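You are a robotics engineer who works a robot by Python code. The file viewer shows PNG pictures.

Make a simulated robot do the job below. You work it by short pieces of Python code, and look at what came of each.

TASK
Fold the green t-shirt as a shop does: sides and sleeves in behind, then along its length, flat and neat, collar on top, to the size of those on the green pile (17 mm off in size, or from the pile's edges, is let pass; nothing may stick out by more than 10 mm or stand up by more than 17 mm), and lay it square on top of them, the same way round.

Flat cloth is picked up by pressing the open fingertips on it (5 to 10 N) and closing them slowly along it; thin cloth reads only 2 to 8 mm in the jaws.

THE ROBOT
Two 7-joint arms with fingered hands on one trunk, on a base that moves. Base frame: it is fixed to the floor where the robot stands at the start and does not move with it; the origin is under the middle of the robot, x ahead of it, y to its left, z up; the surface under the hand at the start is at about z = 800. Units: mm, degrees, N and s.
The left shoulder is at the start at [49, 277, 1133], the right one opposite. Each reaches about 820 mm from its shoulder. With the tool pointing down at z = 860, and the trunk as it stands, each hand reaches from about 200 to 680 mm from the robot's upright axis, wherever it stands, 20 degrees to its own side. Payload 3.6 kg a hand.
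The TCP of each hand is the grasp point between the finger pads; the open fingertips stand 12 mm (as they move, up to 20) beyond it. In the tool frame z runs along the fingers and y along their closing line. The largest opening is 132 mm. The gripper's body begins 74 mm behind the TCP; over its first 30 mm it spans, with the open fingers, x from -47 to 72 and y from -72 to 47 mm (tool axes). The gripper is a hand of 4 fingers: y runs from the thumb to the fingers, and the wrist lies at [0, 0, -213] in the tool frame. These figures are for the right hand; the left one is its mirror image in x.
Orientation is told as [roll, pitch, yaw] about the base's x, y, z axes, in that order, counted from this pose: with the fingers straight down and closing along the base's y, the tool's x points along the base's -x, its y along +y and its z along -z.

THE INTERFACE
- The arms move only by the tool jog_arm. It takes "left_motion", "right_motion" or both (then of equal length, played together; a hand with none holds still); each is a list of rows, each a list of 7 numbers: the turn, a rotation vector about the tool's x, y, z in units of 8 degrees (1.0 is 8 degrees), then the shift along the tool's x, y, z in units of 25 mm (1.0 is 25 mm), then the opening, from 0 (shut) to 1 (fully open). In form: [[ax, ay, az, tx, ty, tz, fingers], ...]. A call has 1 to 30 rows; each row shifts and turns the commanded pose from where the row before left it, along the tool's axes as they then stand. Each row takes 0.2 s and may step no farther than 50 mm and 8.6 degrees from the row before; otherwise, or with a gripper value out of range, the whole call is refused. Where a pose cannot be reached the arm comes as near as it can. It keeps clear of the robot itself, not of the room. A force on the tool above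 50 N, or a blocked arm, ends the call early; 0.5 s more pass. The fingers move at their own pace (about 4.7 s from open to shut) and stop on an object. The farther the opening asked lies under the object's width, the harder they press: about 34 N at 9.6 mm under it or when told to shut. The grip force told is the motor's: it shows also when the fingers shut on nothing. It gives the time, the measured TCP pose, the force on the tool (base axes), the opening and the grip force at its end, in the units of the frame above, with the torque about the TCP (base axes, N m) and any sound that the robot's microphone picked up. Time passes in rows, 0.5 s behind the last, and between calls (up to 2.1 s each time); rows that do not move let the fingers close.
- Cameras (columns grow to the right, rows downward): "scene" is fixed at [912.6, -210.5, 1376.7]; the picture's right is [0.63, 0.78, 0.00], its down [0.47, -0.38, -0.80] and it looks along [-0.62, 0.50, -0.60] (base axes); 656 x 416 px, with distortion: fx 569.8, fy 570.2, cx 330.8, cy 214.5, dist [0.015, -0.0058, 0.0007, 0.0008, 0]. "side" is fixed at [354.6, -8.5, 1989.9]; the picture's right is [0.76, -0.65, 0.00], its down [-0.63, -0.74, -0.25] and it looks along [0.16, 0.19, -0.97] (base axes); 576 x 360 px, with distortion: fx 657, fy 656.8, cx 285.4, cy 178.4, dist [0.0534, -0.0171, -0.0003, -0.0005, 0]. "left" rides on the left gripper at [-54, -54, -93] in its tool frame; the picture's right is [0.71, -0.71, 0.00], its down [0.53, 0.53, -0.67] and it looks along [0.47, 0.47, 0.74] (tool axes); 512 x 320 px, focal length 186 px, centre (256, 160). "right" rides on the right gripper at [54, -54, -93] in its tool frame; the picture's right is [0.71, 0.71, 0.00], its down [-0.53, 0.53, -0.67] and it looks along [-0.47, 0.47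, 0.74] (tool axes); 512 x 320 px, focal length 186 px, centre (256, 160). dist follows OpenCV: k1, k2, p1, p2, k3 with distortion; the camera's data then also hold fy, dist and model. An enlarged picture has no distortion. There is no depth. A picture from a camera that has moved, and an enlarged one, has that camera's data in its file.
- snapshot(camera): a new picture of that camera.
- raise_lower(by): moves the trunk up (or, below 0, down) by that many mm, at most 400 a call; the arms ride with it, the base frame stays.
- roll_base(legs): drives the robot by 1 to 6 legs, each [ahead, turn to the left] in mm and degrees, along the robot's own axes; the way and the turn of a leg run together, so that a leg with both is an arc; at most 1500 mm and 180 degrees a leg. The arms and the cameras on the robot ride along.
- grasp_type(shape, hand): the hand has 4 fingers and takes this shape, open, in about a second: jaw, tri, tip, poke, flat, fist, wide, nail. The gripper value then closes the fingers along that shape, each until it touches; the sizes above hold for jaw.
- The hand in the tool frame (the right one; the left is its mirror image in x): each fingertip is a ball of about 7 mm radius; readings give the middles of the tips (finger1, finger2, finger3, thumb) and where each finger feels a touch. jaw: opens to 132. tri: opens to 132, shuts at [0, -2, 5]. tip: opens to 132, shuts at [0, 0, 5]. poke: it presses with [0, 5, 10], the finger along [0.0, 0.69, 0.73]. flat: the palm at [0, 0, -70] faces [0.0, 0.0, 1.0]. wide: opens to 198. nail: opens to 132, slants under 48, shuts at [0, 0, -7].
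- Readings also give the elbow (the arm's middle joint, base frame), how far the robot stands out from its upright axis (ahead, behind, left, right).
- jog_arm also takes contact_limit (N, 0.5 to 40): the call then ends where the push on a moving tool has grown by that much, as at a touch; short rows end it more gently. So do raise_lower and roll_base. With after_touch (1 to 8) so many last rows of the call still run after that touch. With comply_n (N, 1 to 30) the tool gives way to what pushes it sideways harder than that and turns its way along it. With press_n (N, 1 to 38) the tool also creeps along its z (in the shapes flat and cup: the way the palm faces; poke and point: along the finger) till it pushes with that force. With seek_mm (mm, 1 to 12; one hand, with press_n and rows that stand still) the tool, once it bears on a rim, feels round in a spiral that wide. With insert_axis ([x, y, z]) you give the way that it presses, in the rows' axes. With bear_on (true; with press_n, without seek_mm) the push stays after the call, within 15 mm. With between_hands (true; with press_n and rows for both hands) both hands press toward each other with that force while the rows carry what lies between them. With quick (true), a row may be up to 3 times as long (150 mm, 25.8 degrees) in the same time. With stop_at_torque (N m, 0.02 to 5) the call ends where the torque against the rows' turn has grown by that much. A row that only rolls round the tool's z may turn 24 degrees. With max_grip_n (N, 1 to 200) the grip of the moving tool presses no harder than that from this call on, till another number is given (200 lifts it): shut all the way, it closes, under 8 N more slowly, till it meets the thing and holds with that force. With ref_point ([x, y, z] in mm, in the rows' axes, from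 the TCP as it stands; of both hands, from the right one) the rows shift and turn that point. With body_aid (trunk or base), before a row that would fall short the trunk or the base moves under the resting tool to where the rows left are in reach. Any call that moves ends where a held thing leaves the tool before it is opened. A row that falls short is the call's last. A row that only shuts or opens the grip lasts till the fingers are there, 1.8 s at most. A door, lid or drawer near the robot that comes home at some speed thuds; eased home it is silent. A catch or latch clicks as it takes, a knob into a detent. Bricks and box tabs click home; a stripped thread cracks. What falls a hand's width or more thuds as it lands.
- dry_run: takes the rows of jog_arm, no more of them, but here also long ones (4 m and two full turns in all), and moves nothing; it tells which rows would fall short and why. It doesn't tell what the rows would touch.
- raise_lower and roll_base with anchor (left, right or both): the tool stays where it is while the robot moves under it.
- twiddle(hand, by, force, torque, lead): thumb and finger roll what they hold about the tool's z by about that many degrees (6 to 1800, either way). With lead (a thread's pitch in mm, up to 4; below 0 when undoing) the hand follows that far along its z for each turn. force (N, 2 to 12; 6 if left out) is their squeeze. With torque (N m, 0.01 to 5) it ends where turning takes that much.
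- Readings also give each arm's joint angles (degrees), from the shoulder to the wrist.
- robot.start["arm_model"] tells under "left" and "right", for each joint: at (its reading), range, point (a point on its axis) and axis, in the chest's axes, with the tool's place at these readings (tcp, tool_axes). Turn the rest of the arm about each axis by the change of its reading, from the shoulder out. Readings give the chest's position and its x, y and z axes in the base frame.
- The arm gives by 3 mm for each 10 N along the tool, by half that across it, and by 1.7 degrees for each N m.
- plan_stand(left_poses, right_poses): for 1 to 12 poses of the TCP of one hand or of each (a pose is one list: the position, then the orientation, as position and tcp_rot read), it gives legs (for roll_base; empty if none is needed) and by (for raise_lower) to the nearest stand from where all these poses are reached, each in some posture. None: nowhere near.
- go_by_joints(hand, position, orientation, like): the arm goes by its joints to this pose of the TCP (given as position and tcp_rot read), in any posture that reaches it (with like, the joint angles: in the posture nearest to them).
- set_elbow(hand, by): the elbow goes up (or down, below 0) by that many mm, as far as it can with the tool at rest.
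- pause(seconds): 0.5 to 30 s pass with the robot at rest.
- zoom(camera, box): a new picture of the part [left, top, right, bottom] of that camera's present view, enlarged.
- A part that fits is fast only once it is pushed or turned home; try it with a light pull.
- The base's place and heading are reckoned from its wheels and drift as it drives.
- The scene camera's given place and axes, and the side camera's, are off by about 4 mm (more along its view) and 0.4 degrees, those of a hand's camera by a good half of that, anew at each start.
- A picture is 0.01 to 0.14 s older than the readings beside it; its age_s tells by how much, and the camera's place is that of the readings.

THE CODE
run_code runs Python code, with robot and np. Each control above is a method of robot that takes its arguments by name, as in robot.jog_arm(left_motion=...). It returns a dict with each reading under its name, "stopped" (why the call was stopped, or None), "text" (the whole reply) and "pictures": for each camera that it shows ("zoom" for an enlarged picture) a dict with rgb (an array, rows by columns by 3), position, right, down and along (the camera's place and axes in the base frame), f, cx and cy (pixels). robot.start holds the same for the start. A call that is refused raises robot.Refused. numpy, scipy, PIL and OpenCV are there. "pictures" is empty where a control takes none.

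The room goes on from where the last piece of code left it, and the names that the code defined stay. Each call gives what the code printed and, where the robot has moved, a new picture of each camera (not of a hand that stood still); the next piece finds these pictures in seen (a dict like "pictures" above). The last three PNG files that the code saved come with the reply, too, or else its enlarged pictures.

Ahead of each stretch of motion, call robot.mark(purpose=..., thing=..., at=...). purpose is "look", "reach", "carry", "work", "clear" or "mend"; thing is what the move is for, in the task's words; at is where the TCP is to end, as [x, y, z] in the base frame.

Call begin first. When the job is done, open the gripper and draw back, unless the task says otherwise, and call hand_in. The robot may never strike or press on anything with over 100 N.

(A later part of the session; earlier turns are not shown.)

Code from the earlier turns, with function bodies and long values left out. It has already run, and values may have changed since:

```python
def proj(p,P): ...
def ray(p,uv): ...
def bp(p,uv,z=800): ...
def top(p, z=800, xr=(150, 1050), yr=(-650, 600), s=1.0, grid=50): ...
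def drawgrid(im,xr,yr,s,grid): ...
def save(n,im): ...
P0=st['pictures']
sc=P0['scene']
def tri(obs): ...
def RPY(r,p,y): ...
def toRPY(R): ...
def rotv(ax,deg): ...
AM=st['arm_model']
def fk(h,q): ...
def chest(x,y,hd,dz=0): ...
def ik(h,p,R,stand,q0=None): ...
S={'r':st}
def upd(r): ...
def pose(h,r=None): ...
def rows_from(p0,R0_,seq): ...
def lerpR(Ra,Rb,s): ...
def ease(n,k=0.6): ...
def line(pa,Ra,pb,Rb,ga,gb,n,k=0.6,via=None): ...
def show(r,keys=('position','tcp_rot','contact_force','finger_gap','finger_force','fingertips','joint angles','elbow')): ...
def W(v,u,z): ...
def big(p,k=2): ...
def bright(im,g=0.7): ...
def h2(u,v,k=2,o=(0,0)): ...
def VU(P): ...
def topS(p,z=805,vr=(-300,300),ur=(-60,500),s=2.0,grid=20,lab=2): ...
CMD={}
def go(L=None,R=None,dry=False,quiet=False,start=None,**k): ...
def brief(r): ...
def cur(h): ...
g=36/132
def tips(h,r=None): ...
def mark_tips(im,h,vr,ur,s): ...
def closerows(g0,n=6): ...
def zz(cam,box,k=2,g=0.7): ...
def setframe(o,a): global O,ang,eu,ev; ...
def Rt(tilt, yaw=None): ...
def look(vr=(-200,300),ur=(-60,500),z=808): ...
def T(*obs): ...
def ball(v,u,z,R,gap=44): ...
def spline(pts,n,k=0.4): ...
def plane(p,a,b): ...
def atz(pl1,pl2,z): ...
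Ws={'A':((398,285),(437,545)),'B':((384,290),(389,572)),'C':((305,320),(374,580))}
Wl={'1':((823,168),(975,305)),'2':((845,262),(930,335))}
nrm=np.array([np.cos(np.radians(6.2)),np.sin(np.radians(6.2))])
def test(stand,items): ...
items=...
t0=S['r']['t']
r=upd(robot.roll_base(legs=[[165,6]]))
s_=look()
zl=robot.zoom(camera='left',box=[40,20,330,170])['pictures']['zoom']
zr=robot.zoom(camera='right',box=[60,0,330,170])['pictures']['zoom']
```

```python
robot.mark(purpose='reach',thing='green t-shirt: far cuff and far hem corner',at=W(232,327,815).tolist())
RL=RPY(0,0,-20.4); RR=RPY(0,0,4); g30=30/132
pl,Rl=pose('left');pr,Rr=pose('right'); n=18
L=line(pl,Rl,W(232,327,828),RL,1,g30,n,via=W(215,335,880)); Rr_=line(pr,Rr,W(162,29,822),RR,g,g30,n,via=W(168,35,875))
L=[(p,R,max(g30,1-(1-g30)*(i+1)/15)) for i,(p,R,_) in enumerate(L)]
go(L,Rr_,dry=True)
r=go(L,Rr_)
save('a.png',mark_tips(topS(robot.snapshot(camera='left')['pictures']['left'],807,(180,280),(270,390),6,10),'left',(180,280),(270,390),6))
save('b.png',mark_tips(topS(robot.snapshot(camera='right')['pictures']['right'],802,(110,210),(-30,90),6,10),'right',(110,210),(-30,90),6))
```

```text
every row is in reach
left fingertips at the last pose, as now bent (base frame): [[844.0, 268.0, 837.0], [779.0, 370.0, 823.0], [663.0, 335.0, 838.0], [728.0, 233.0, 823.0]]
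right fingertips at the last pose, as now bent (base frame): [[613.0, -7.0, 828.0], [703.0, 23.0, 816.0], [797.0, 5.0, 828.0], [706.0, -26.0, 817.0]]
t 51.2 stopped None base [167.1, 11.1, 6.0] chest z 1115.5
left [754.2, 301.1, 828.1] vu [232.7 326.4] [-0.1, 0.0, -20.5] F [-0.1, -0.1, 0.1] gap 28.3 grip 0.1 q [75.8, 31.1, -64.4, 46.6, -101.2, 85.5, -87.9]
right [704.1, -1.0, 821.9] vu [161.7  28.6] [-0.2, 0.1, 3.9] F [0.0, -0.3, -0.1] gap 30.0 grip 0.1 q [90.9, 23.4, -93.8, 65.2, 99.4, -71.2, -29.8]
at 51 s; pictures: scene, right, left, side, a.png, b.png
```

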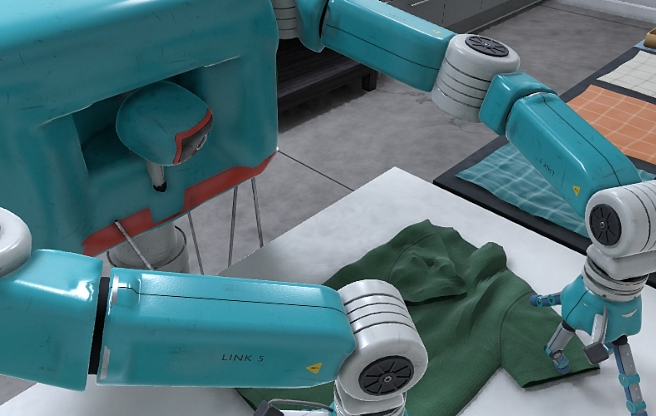

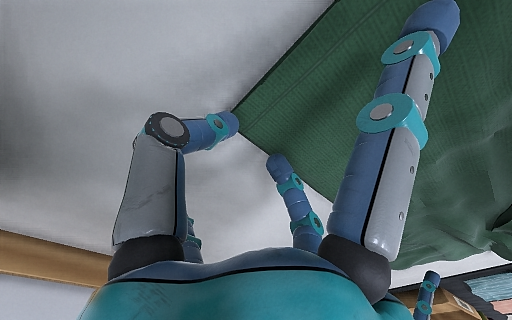

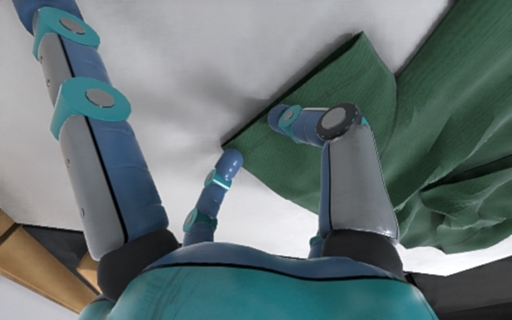

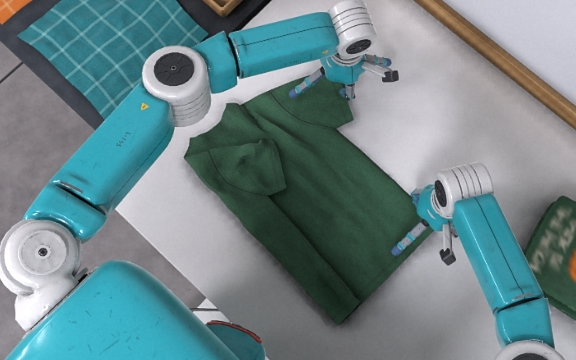

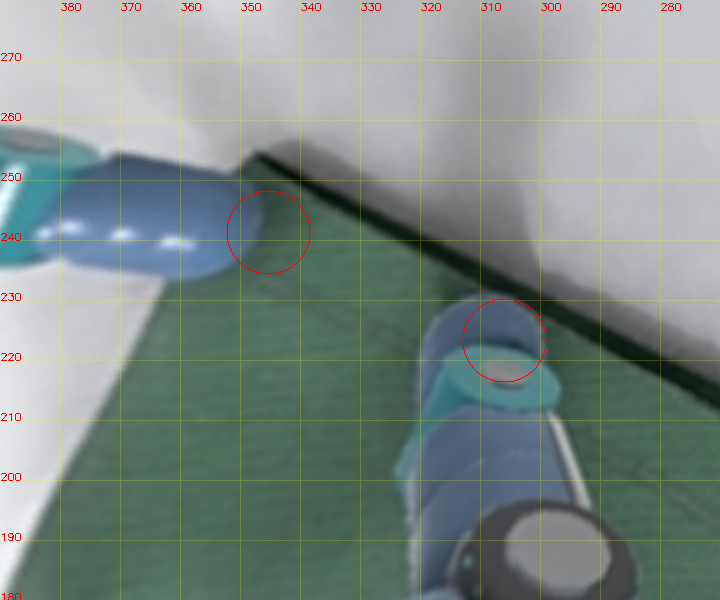

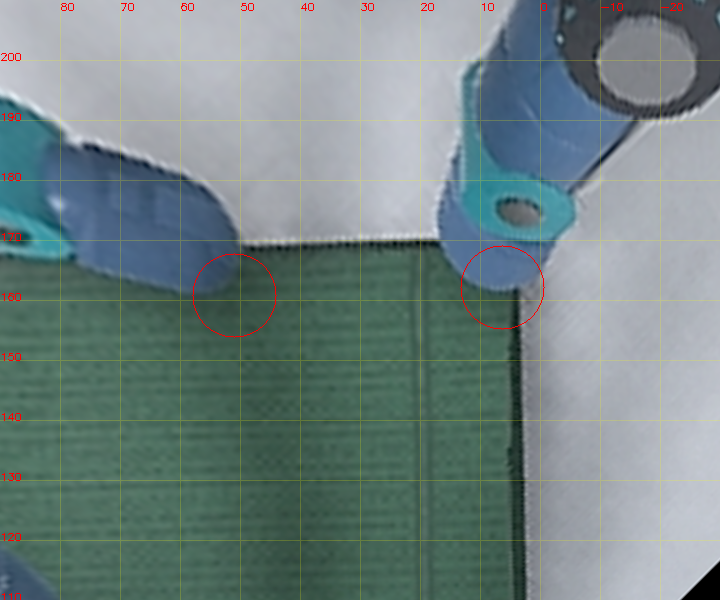

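```python
robot.mark(purpose='reach',thing='green t-shirt: pinch far cuff and far hem corner',at=W(233,327,813).tolist())
CMD['left']=CMD['right']=None
a_,b_=W(233,327,820),W(162,33,814)
gs=[g30]*6+[25/132,20/132,15/132,10/132,5/132,0,0,0]
r=go([(a_,RL,x) for x in gs],[(b_,RR,x) for x in gs],press_n=6,max_grip_n=15)
print(r['left_fingertips'],r['right_fingertips'])
_,a=zz('left',[170,70,340,200]); _,b=zz('right',[175,80,345,210]); _,c=zz('scene',[480,270,656,416])
save('a.png',a);save('b.png',b);save('c.png',c)
```

```text
t 55.5 stopped None base [167.1, 11.1, 6.0] chest z 1115.4
left [754.0, 300.6, 814.4] vu [232.5 325.9] [-0.1, -0.1, -20.6] F [-0.7, -0.8, 5.8] gap 13.2 grip 15.3 q [75.0, 30.0, -64.8, 44.8, -101.5, 83.9, -88.9]
right [704.9, 3.1, 806.7] vu [162.7  32.6] [0.2, -0.3, 3.9] F [0.7, -0.8, 5.2] gap 10.3 grip 15.0 q [89.2, 21.8, -93.8, 63.3, 98.1, -69.9, -30.2]
{'left_mean force': [-0.4, -0.47, 5.29], 'right_mean force': [-0.18, -0.98, 5.16]}
[[-79.7, 0.0, 2.6], [0.0, 6.7, 1.7], [77.8, 0.1, 3.0], [-0.7, -7.0, 2.0]] [[77.5, 0.7, 3.4], [-0.1, 6.3, 2.4], [-77.2, 0.1, 4.3], [0.1, -6.0, 1.8]]
at 56 s; pictures: scene, right, left, side, a.png, b.png, c.png
```

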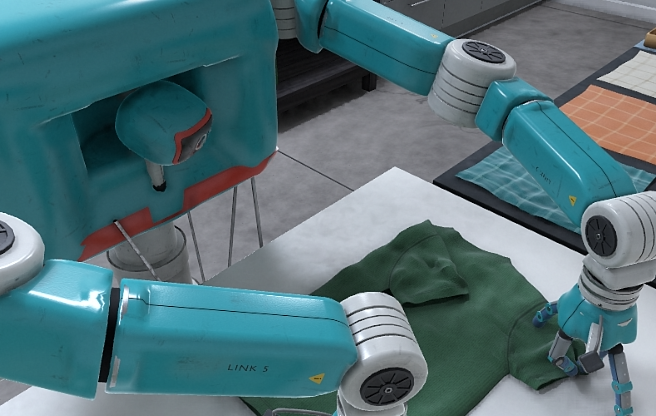

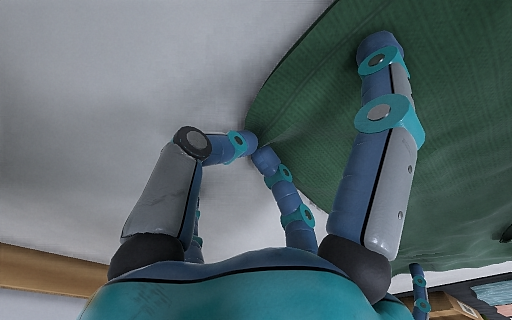

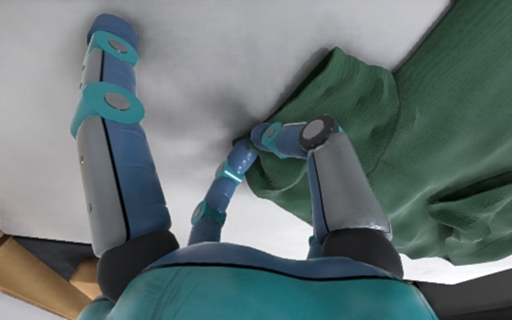

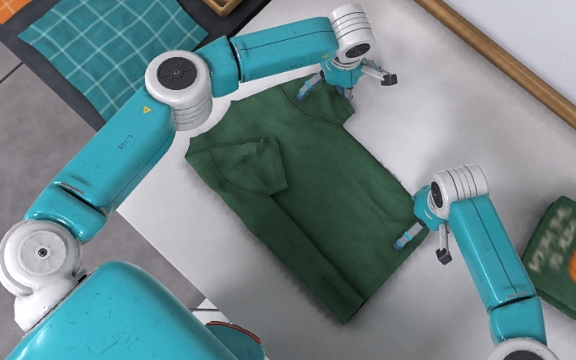

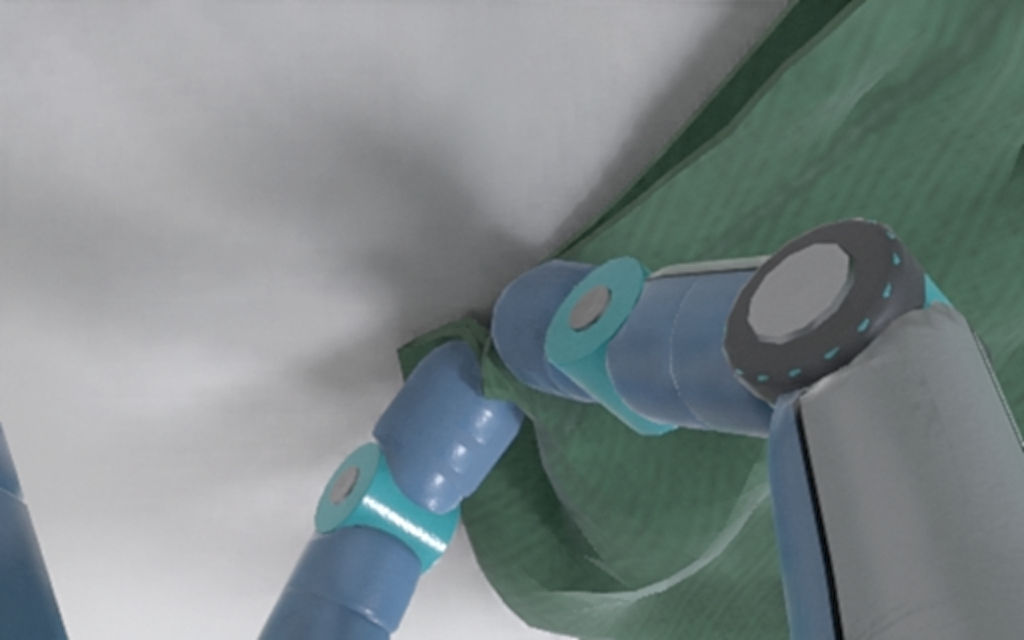

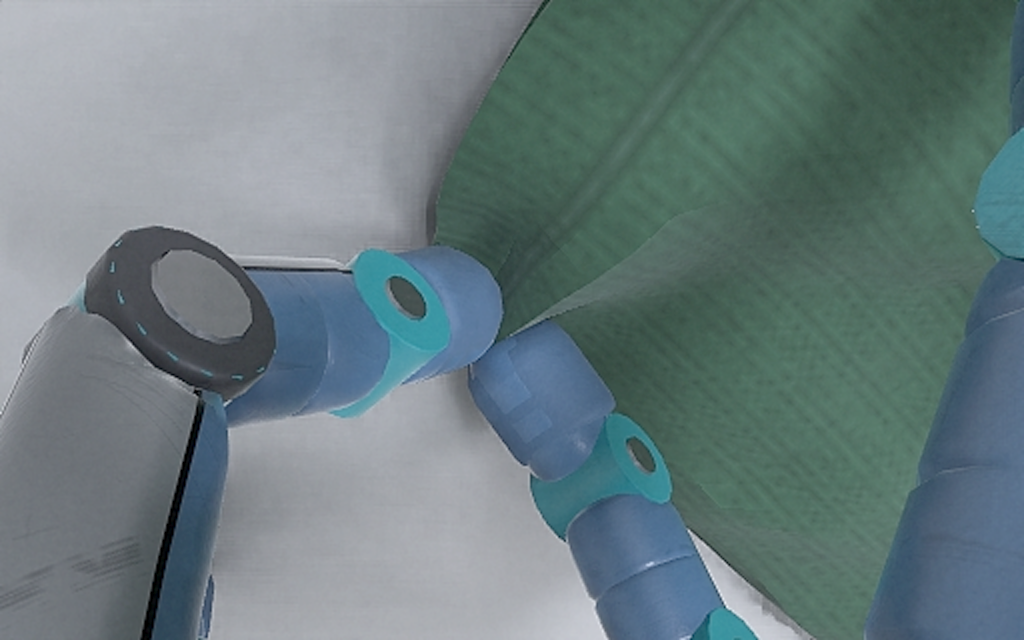

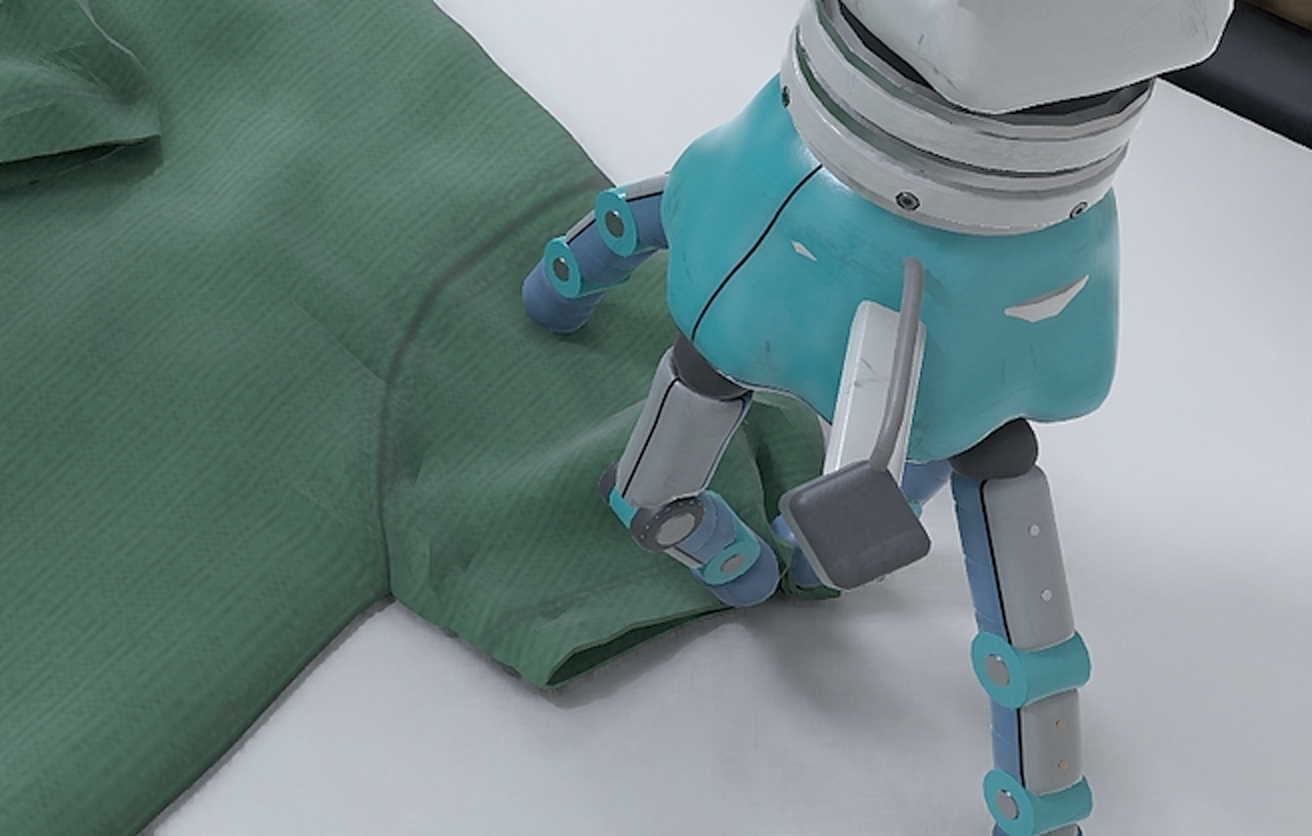

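```python
robot.mark(purpose='work',thing='green t-shirt: fold far side and sleeve behind',at=W(-50,325,840).tolist())
pl,Rl=pose('left');pr,Rr=pose('right')
L=line(pl,Rl,W(240,322,838),RL,0,0,4,via=W(233,326,830)); Rr_=line(pr,Rr,W(160,28,828),RR,0,0,4,via=W(162,32,820))
r=go(L,Rr_); print(r['left_fingertips'],r['right_fingertips'])
s_=look()
_,a=zz('left',[150,50,380,220]); _,b=zz('right',[175,60,375,210])
save('b.png',a);save('c.png',b)
```

```text
t 57.1 stopped None base [167.1, 11.1, 6.0] chest z 1115.4
left [761.7, 298.4, 834.4] vu [240.  323.2] [0.3, 0.0, -20.0] F [-0.1, -0.6, -0.2] gap 12.7 grip 14.9 q [77.5, 29.2, -64.8, 42.5, -101.0, 85.6, -89.1]
right [702.3, -1.4, 824.5] vu [159.8  28.3] [0.2, 0.0, 4.0] F [0.0, -0.1, -0.4] gap 10.3 grip 15.1 q [90.6, 24.2, -92.9, 66.6, 98.6, -71.5, -29.1]
[[-74.9, -1.0, 3.6], [0.0, 6.7, 1.7], [75.4, 0.4, 3.4], [-0.7, -7.0, 2.0]] [[75.7, 0.0, 4.1], [-0.1, 6.3, 2.4], [-74.9, 0.0, 4.1], [0.1, -6.0, 1.8]]
at 57 s; pictures: scene, right, left, side, a.png, b.png, c.png
```

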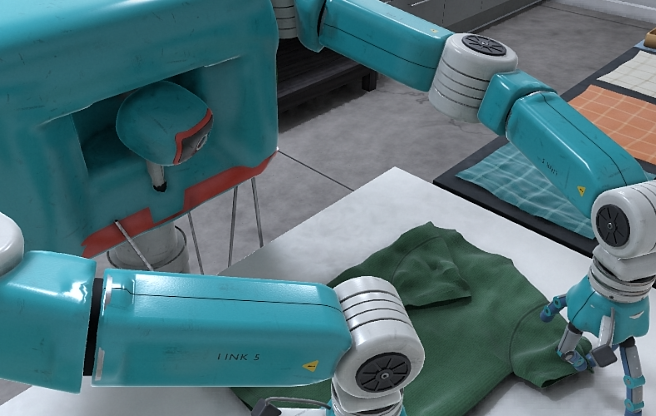

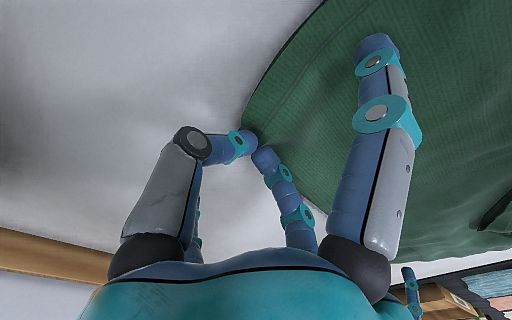

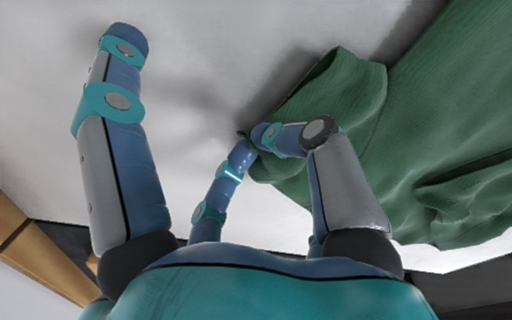

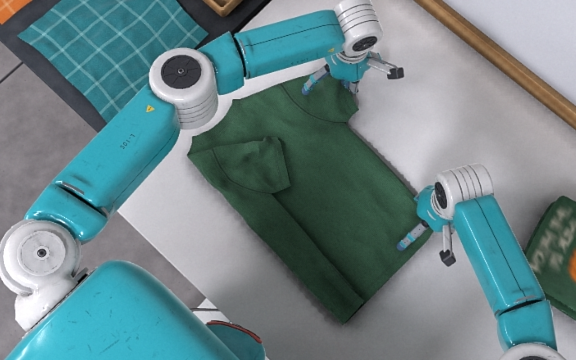

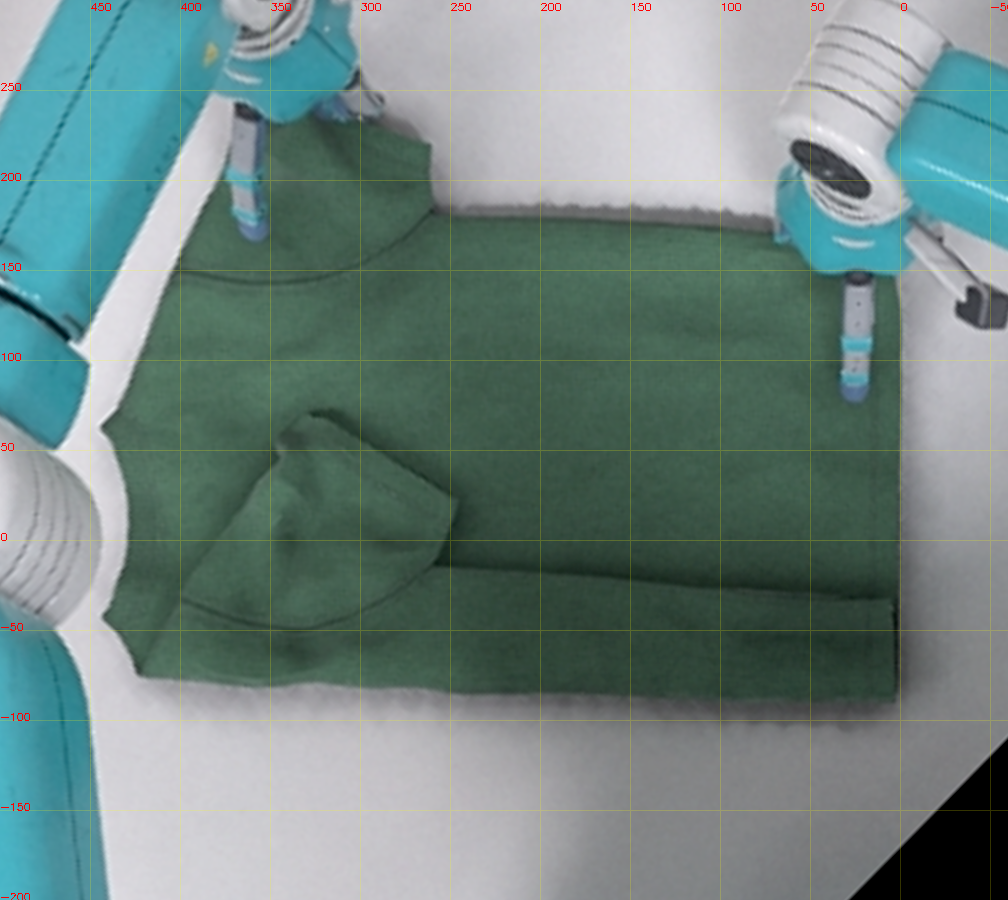

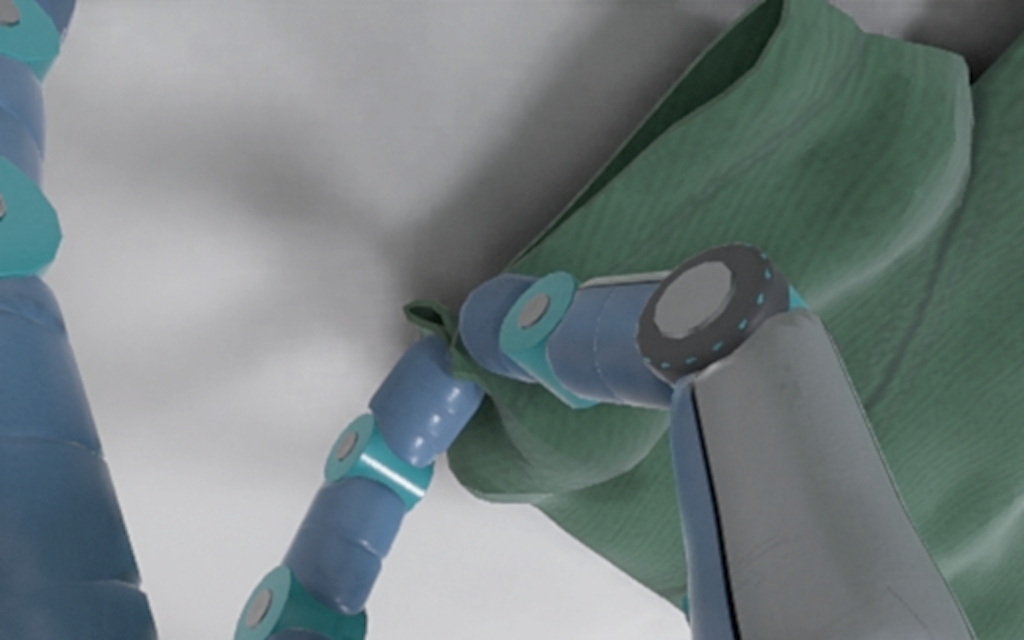

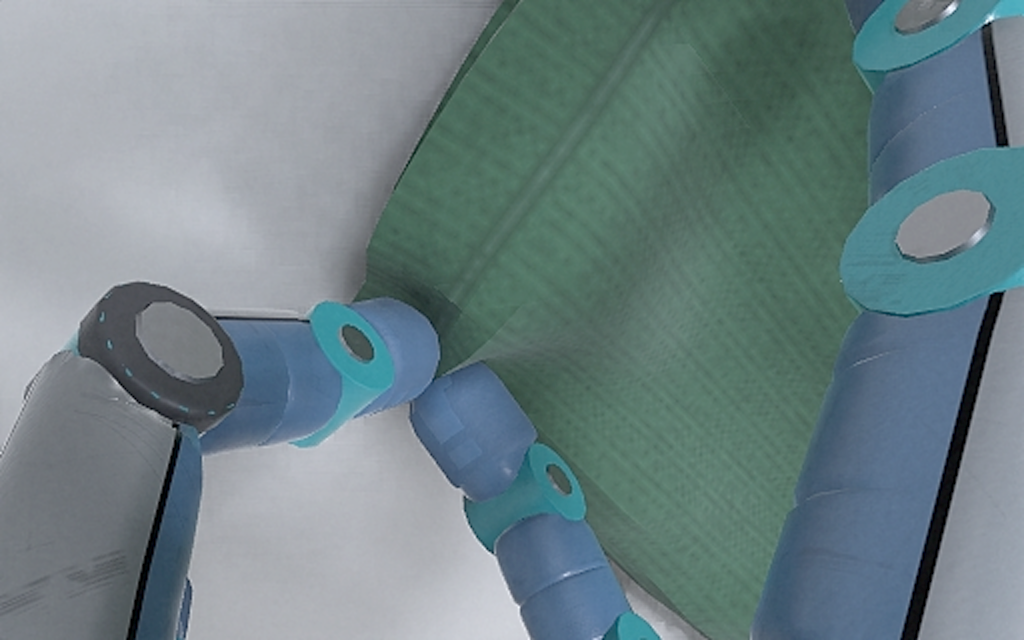

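```python
CMD['left']=CMD['right']=None
n=20; L=[];Rr_=[]
pl,Rl=pose('left');pr,Rr=pose('right')
RLe=Rt(-12,30)
for s in ease(n,0.5):
    a=np.radians(11.3+(163-11.3)*s)
    L.append((W(103+(140+2*s)*np.cos(a),323-4*s,809+128*np.sin(a)),lerpR(Rl,RLe,s),0))
    b=np.radians(20+(155-20)*s)
    Rr_.append((W(98+(66+6*s)*np.cos(b),28,803+63*np.sin(b)),lerpR(Rr,RR,s),0))
robot.mark(purpose='work',thing='green t-shirt: fold far side and sleeve behind',at=L[-1][0].tolist())
d=go(L,Rr_,dry=True)
if 'every row' in d['text']:
    r=go(L,Rr_)
    s_=look()
    _,a=zz('left',[130,20,400,220]); _,b=zz('right',[130,20,400,220])
    save('b.png',a);save('c.png',b)
```

```text
every row is in reach
left fingertips at the last pose, as now bent (base frame): [[554.0, 313.0, 857.0], [487.0, 282.0, 844.0], [427.0, 239.0, 829.0], [494.0, 270.0, 845.0]]
right fingertips at the last pose, as now bent (base frame): [[500.0, -17.0, 827.0], [575.0, -4.0, 828.0], [650.0, -5.0, 826.0], [576.0, -17.0, 829.0]]
t 61.7 stopped None base [167.1, 11.1, 6.0] chest z 1116.9
left [489.5, 275.6, 846.4] vu [-33.1 319.5] [-5.3, -10.3, 30.1] F [-0.1, 0.1, -0.2] gap 10.3 grip 15.0 q [53.6, 63.9, -59.9, 137.3, -116.8, 89.0, 15.4]
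right [575.2, -10.9, 830.8] vu [32.4 27.7] [0.1, 0.3, 4.1] F [0.4, -0.4, -0.2] gap 10.3 grip 15.1 q [93.5, 32.6, -95.8, 101.5, 91.5, -67.2, -1.6]
at 62 s; pictures: scene, right, left, side, a.png, b.png, c.png
```

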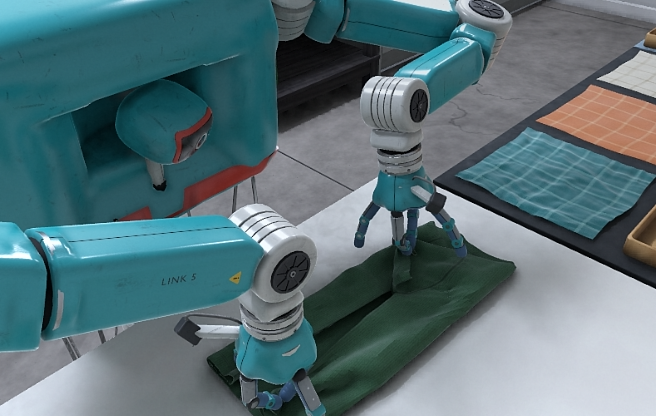

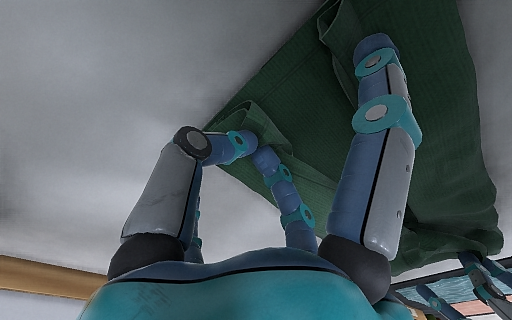

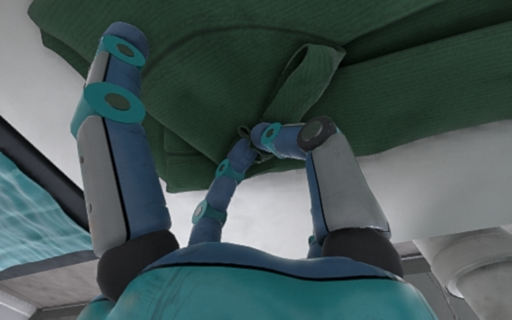

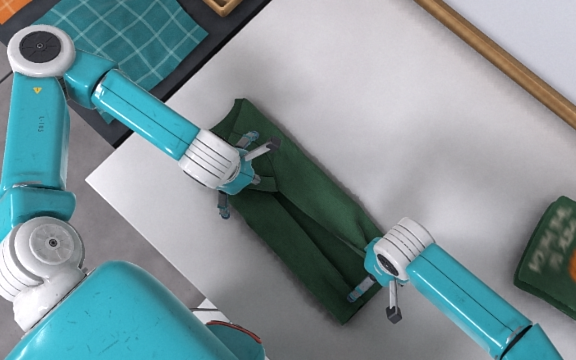

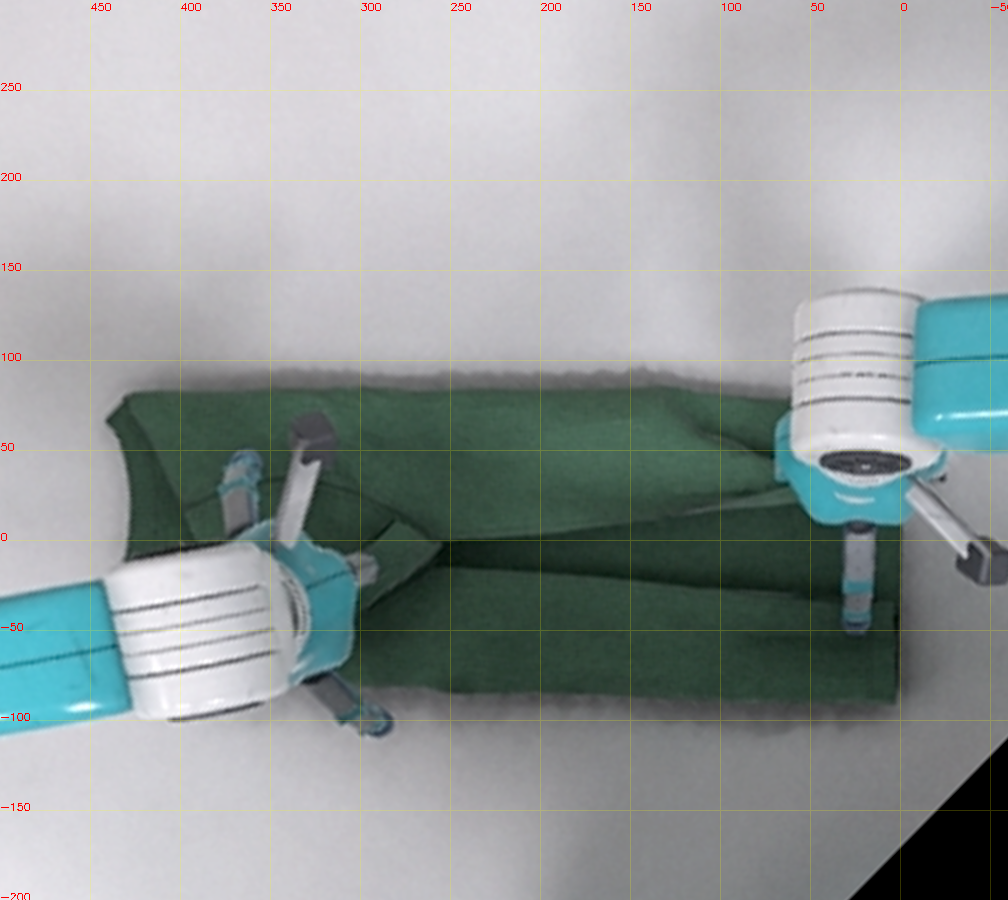

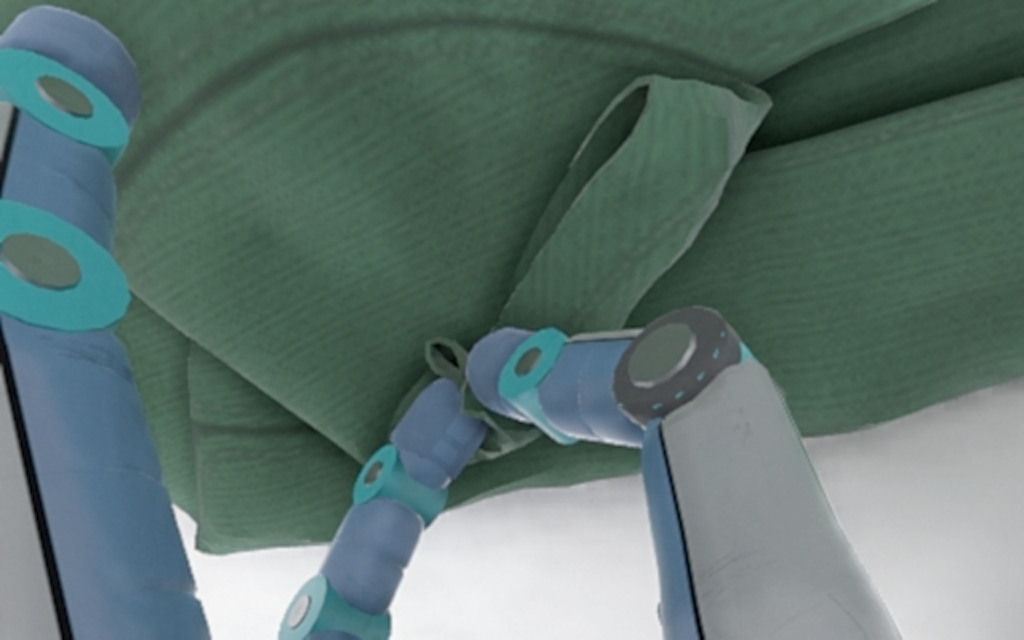

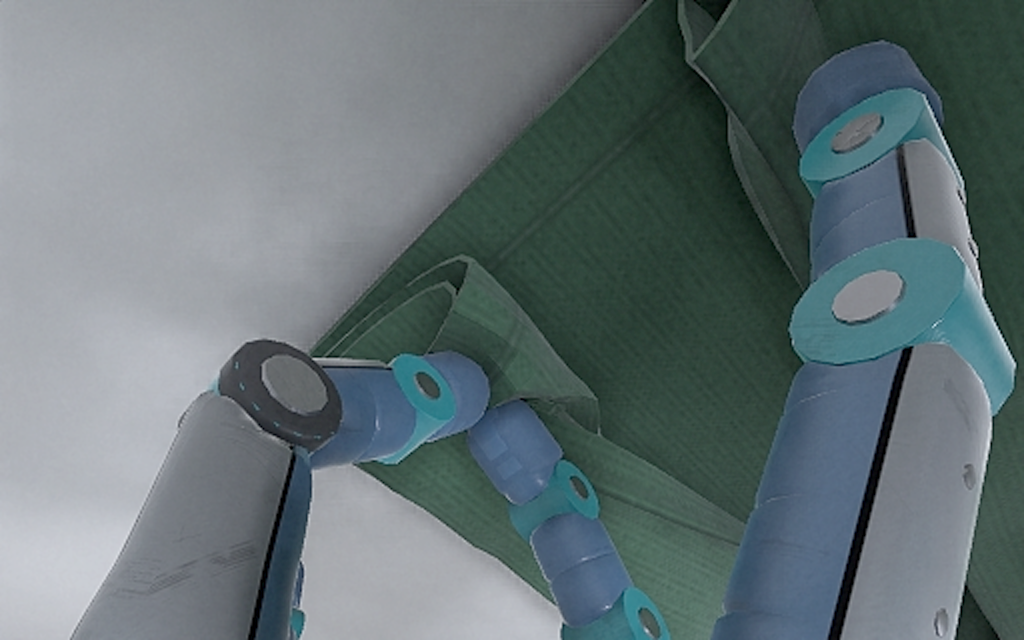

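```python
pr_=robot.snapshot(camera='right')['pictures']['right']; sc_=robot.snapshot(camera='scene')['pictures']['scene']
save('a.png',topS(pr_,808,(-110,130),(-30,250),3.5,10))
save('b.png',topS(sc_,807,(-110,130),(-30,470),2.4,20))
_,c=zz('scene',[300,210,540,416]); save('c.png',c)
```

```text
at 62 s; pictures: a.png, b.png, c.png
```

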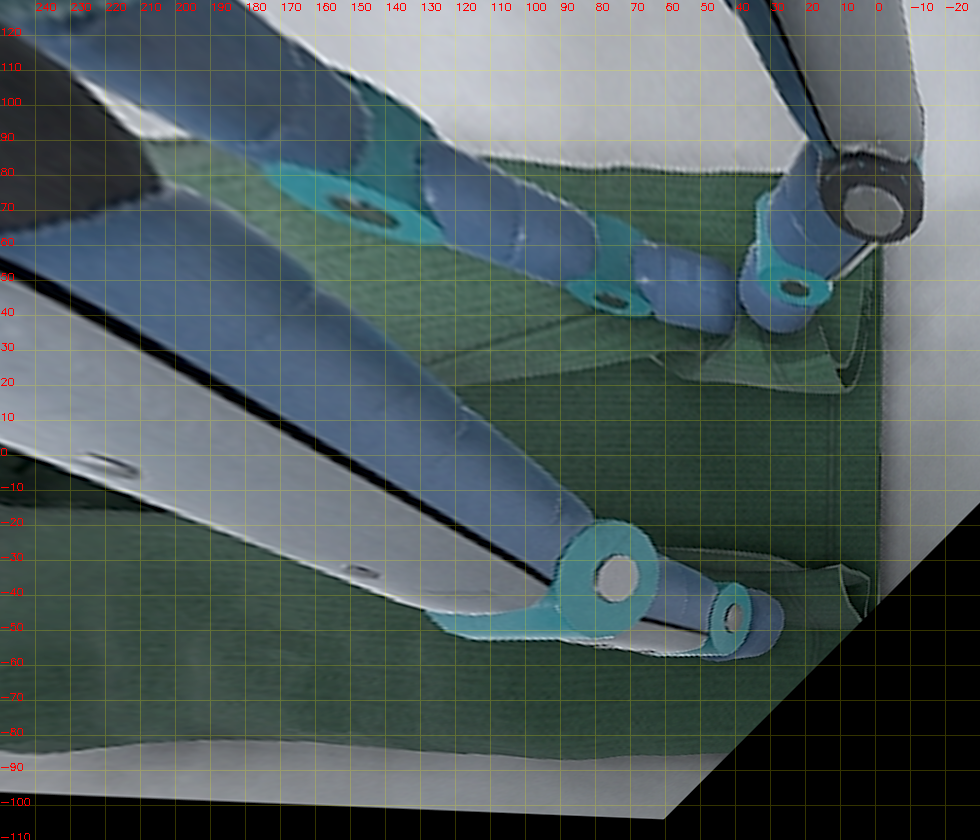

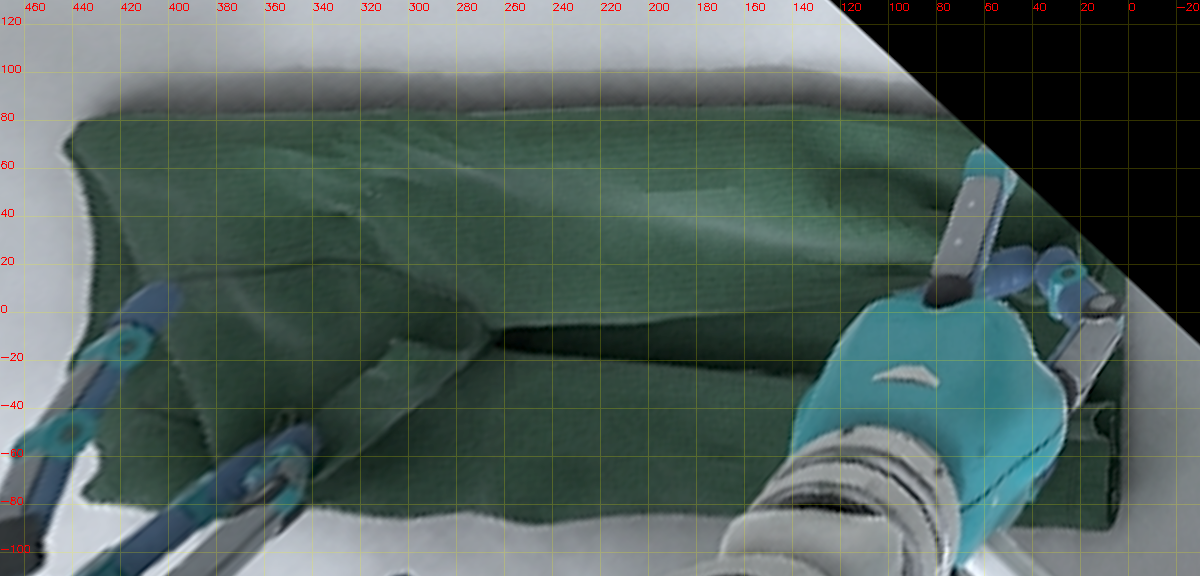

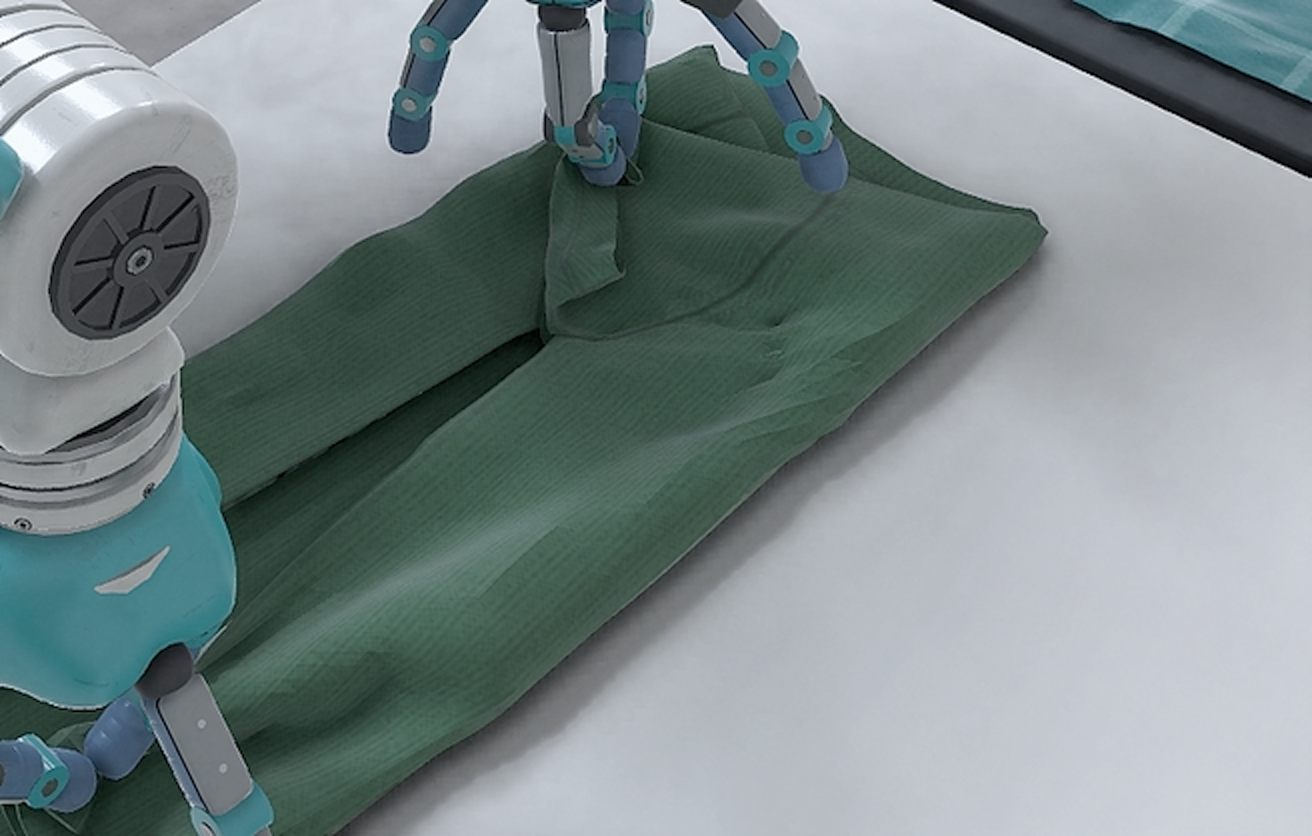

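```python
CMD['left']=CMD['right']=None
pl,Rl=pose('left');pr,Rr=pose('right'); n=14
pL=spline([pl,W(0,319,880),W(50,319,902),W(52,319,896),W(18,319,874),W(-3,319,848)],n,0.2)
pR=spline([pr,W(50,28,843),W(76,28,849),W(77,28,846),W(64,28,839),W(53,28,828)],n,0.2)
print(np.c_[VU(pL),pL[:,2].round(),VU(pR),pR[:,2].round()])
L=[(p,Rl,0) for p in pL]; Rr_=[(p,Rr,0) for p in pR]
robot.mark(purpose='work',thing='green t-shirt: set the far fold to width',at=L[-1][0].tolist())
r=go(L,Rr_)
s_=look()
pr_=robot.snapshot(camera='right')['pictures']['right']
save('b.png',topS(pr_,808,(-110,130),(-30,250),3.5,10))
_,c=zz('scene',[300,210,540,416]); save('c.png',c)
```

```text
[[-26.7 319.3 853.   35.9  27.8 833. ]
 [-19.3 319.2 861.   39.9  27.9 836. ]
 [-10.2 319.1 870.   44.6  27.9 839. ]
 [  1.2 319.  881.   50.3  28.  843. ]
 [ 15.3 319.  894.   57.1  28.  847. ]
 [ 30.2 319.  904.   64.2  28.  851. ]
 [ 43.2 319.  907.   70.8  28.  852. ]
 [ 51.5 319.  899.   75.6  28.  850. ]
 [ 48.2 319.  887.   76.5  28.  844. ]
 [ 34.8 319.  881.   71.2  28.  841. ]
 [ 19.8 319.  875.   64.2  28.  839. ]
 [  9.  319.  867.   59.1  28.  836. ]
 [  2.1 319.  858.   55.6  28.  832. ]
 [ -3.  319.  848.   53.   28.  828. ]]
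t 65.2 stopped None base [167.1, 11.1, 6.0] chest z 1116.9
left [519.9, 277.7, 848.7] vu [ -2.7 319.4] [-5.2, -10.7, 30.5] F [-0.1, 0.1, 0.0] gap 10.3 grip 15.0 q [55.3, 62.0, -59.4, 131.3, -115.8, 88.6, 11.8]
right [595.8, -9.4, 828.2] vu [53.  27.7] [0.1, 0.3, 4.1] F [0.3, -0.3, -0.2] gap 10.3 grip 14.8 q [93.2, 31.8, -95.9, 96.6, 92.8, -67.2, -6.0]
at 65 s; pictures: scene, right, left, side, a.png, b.png, c.png
```

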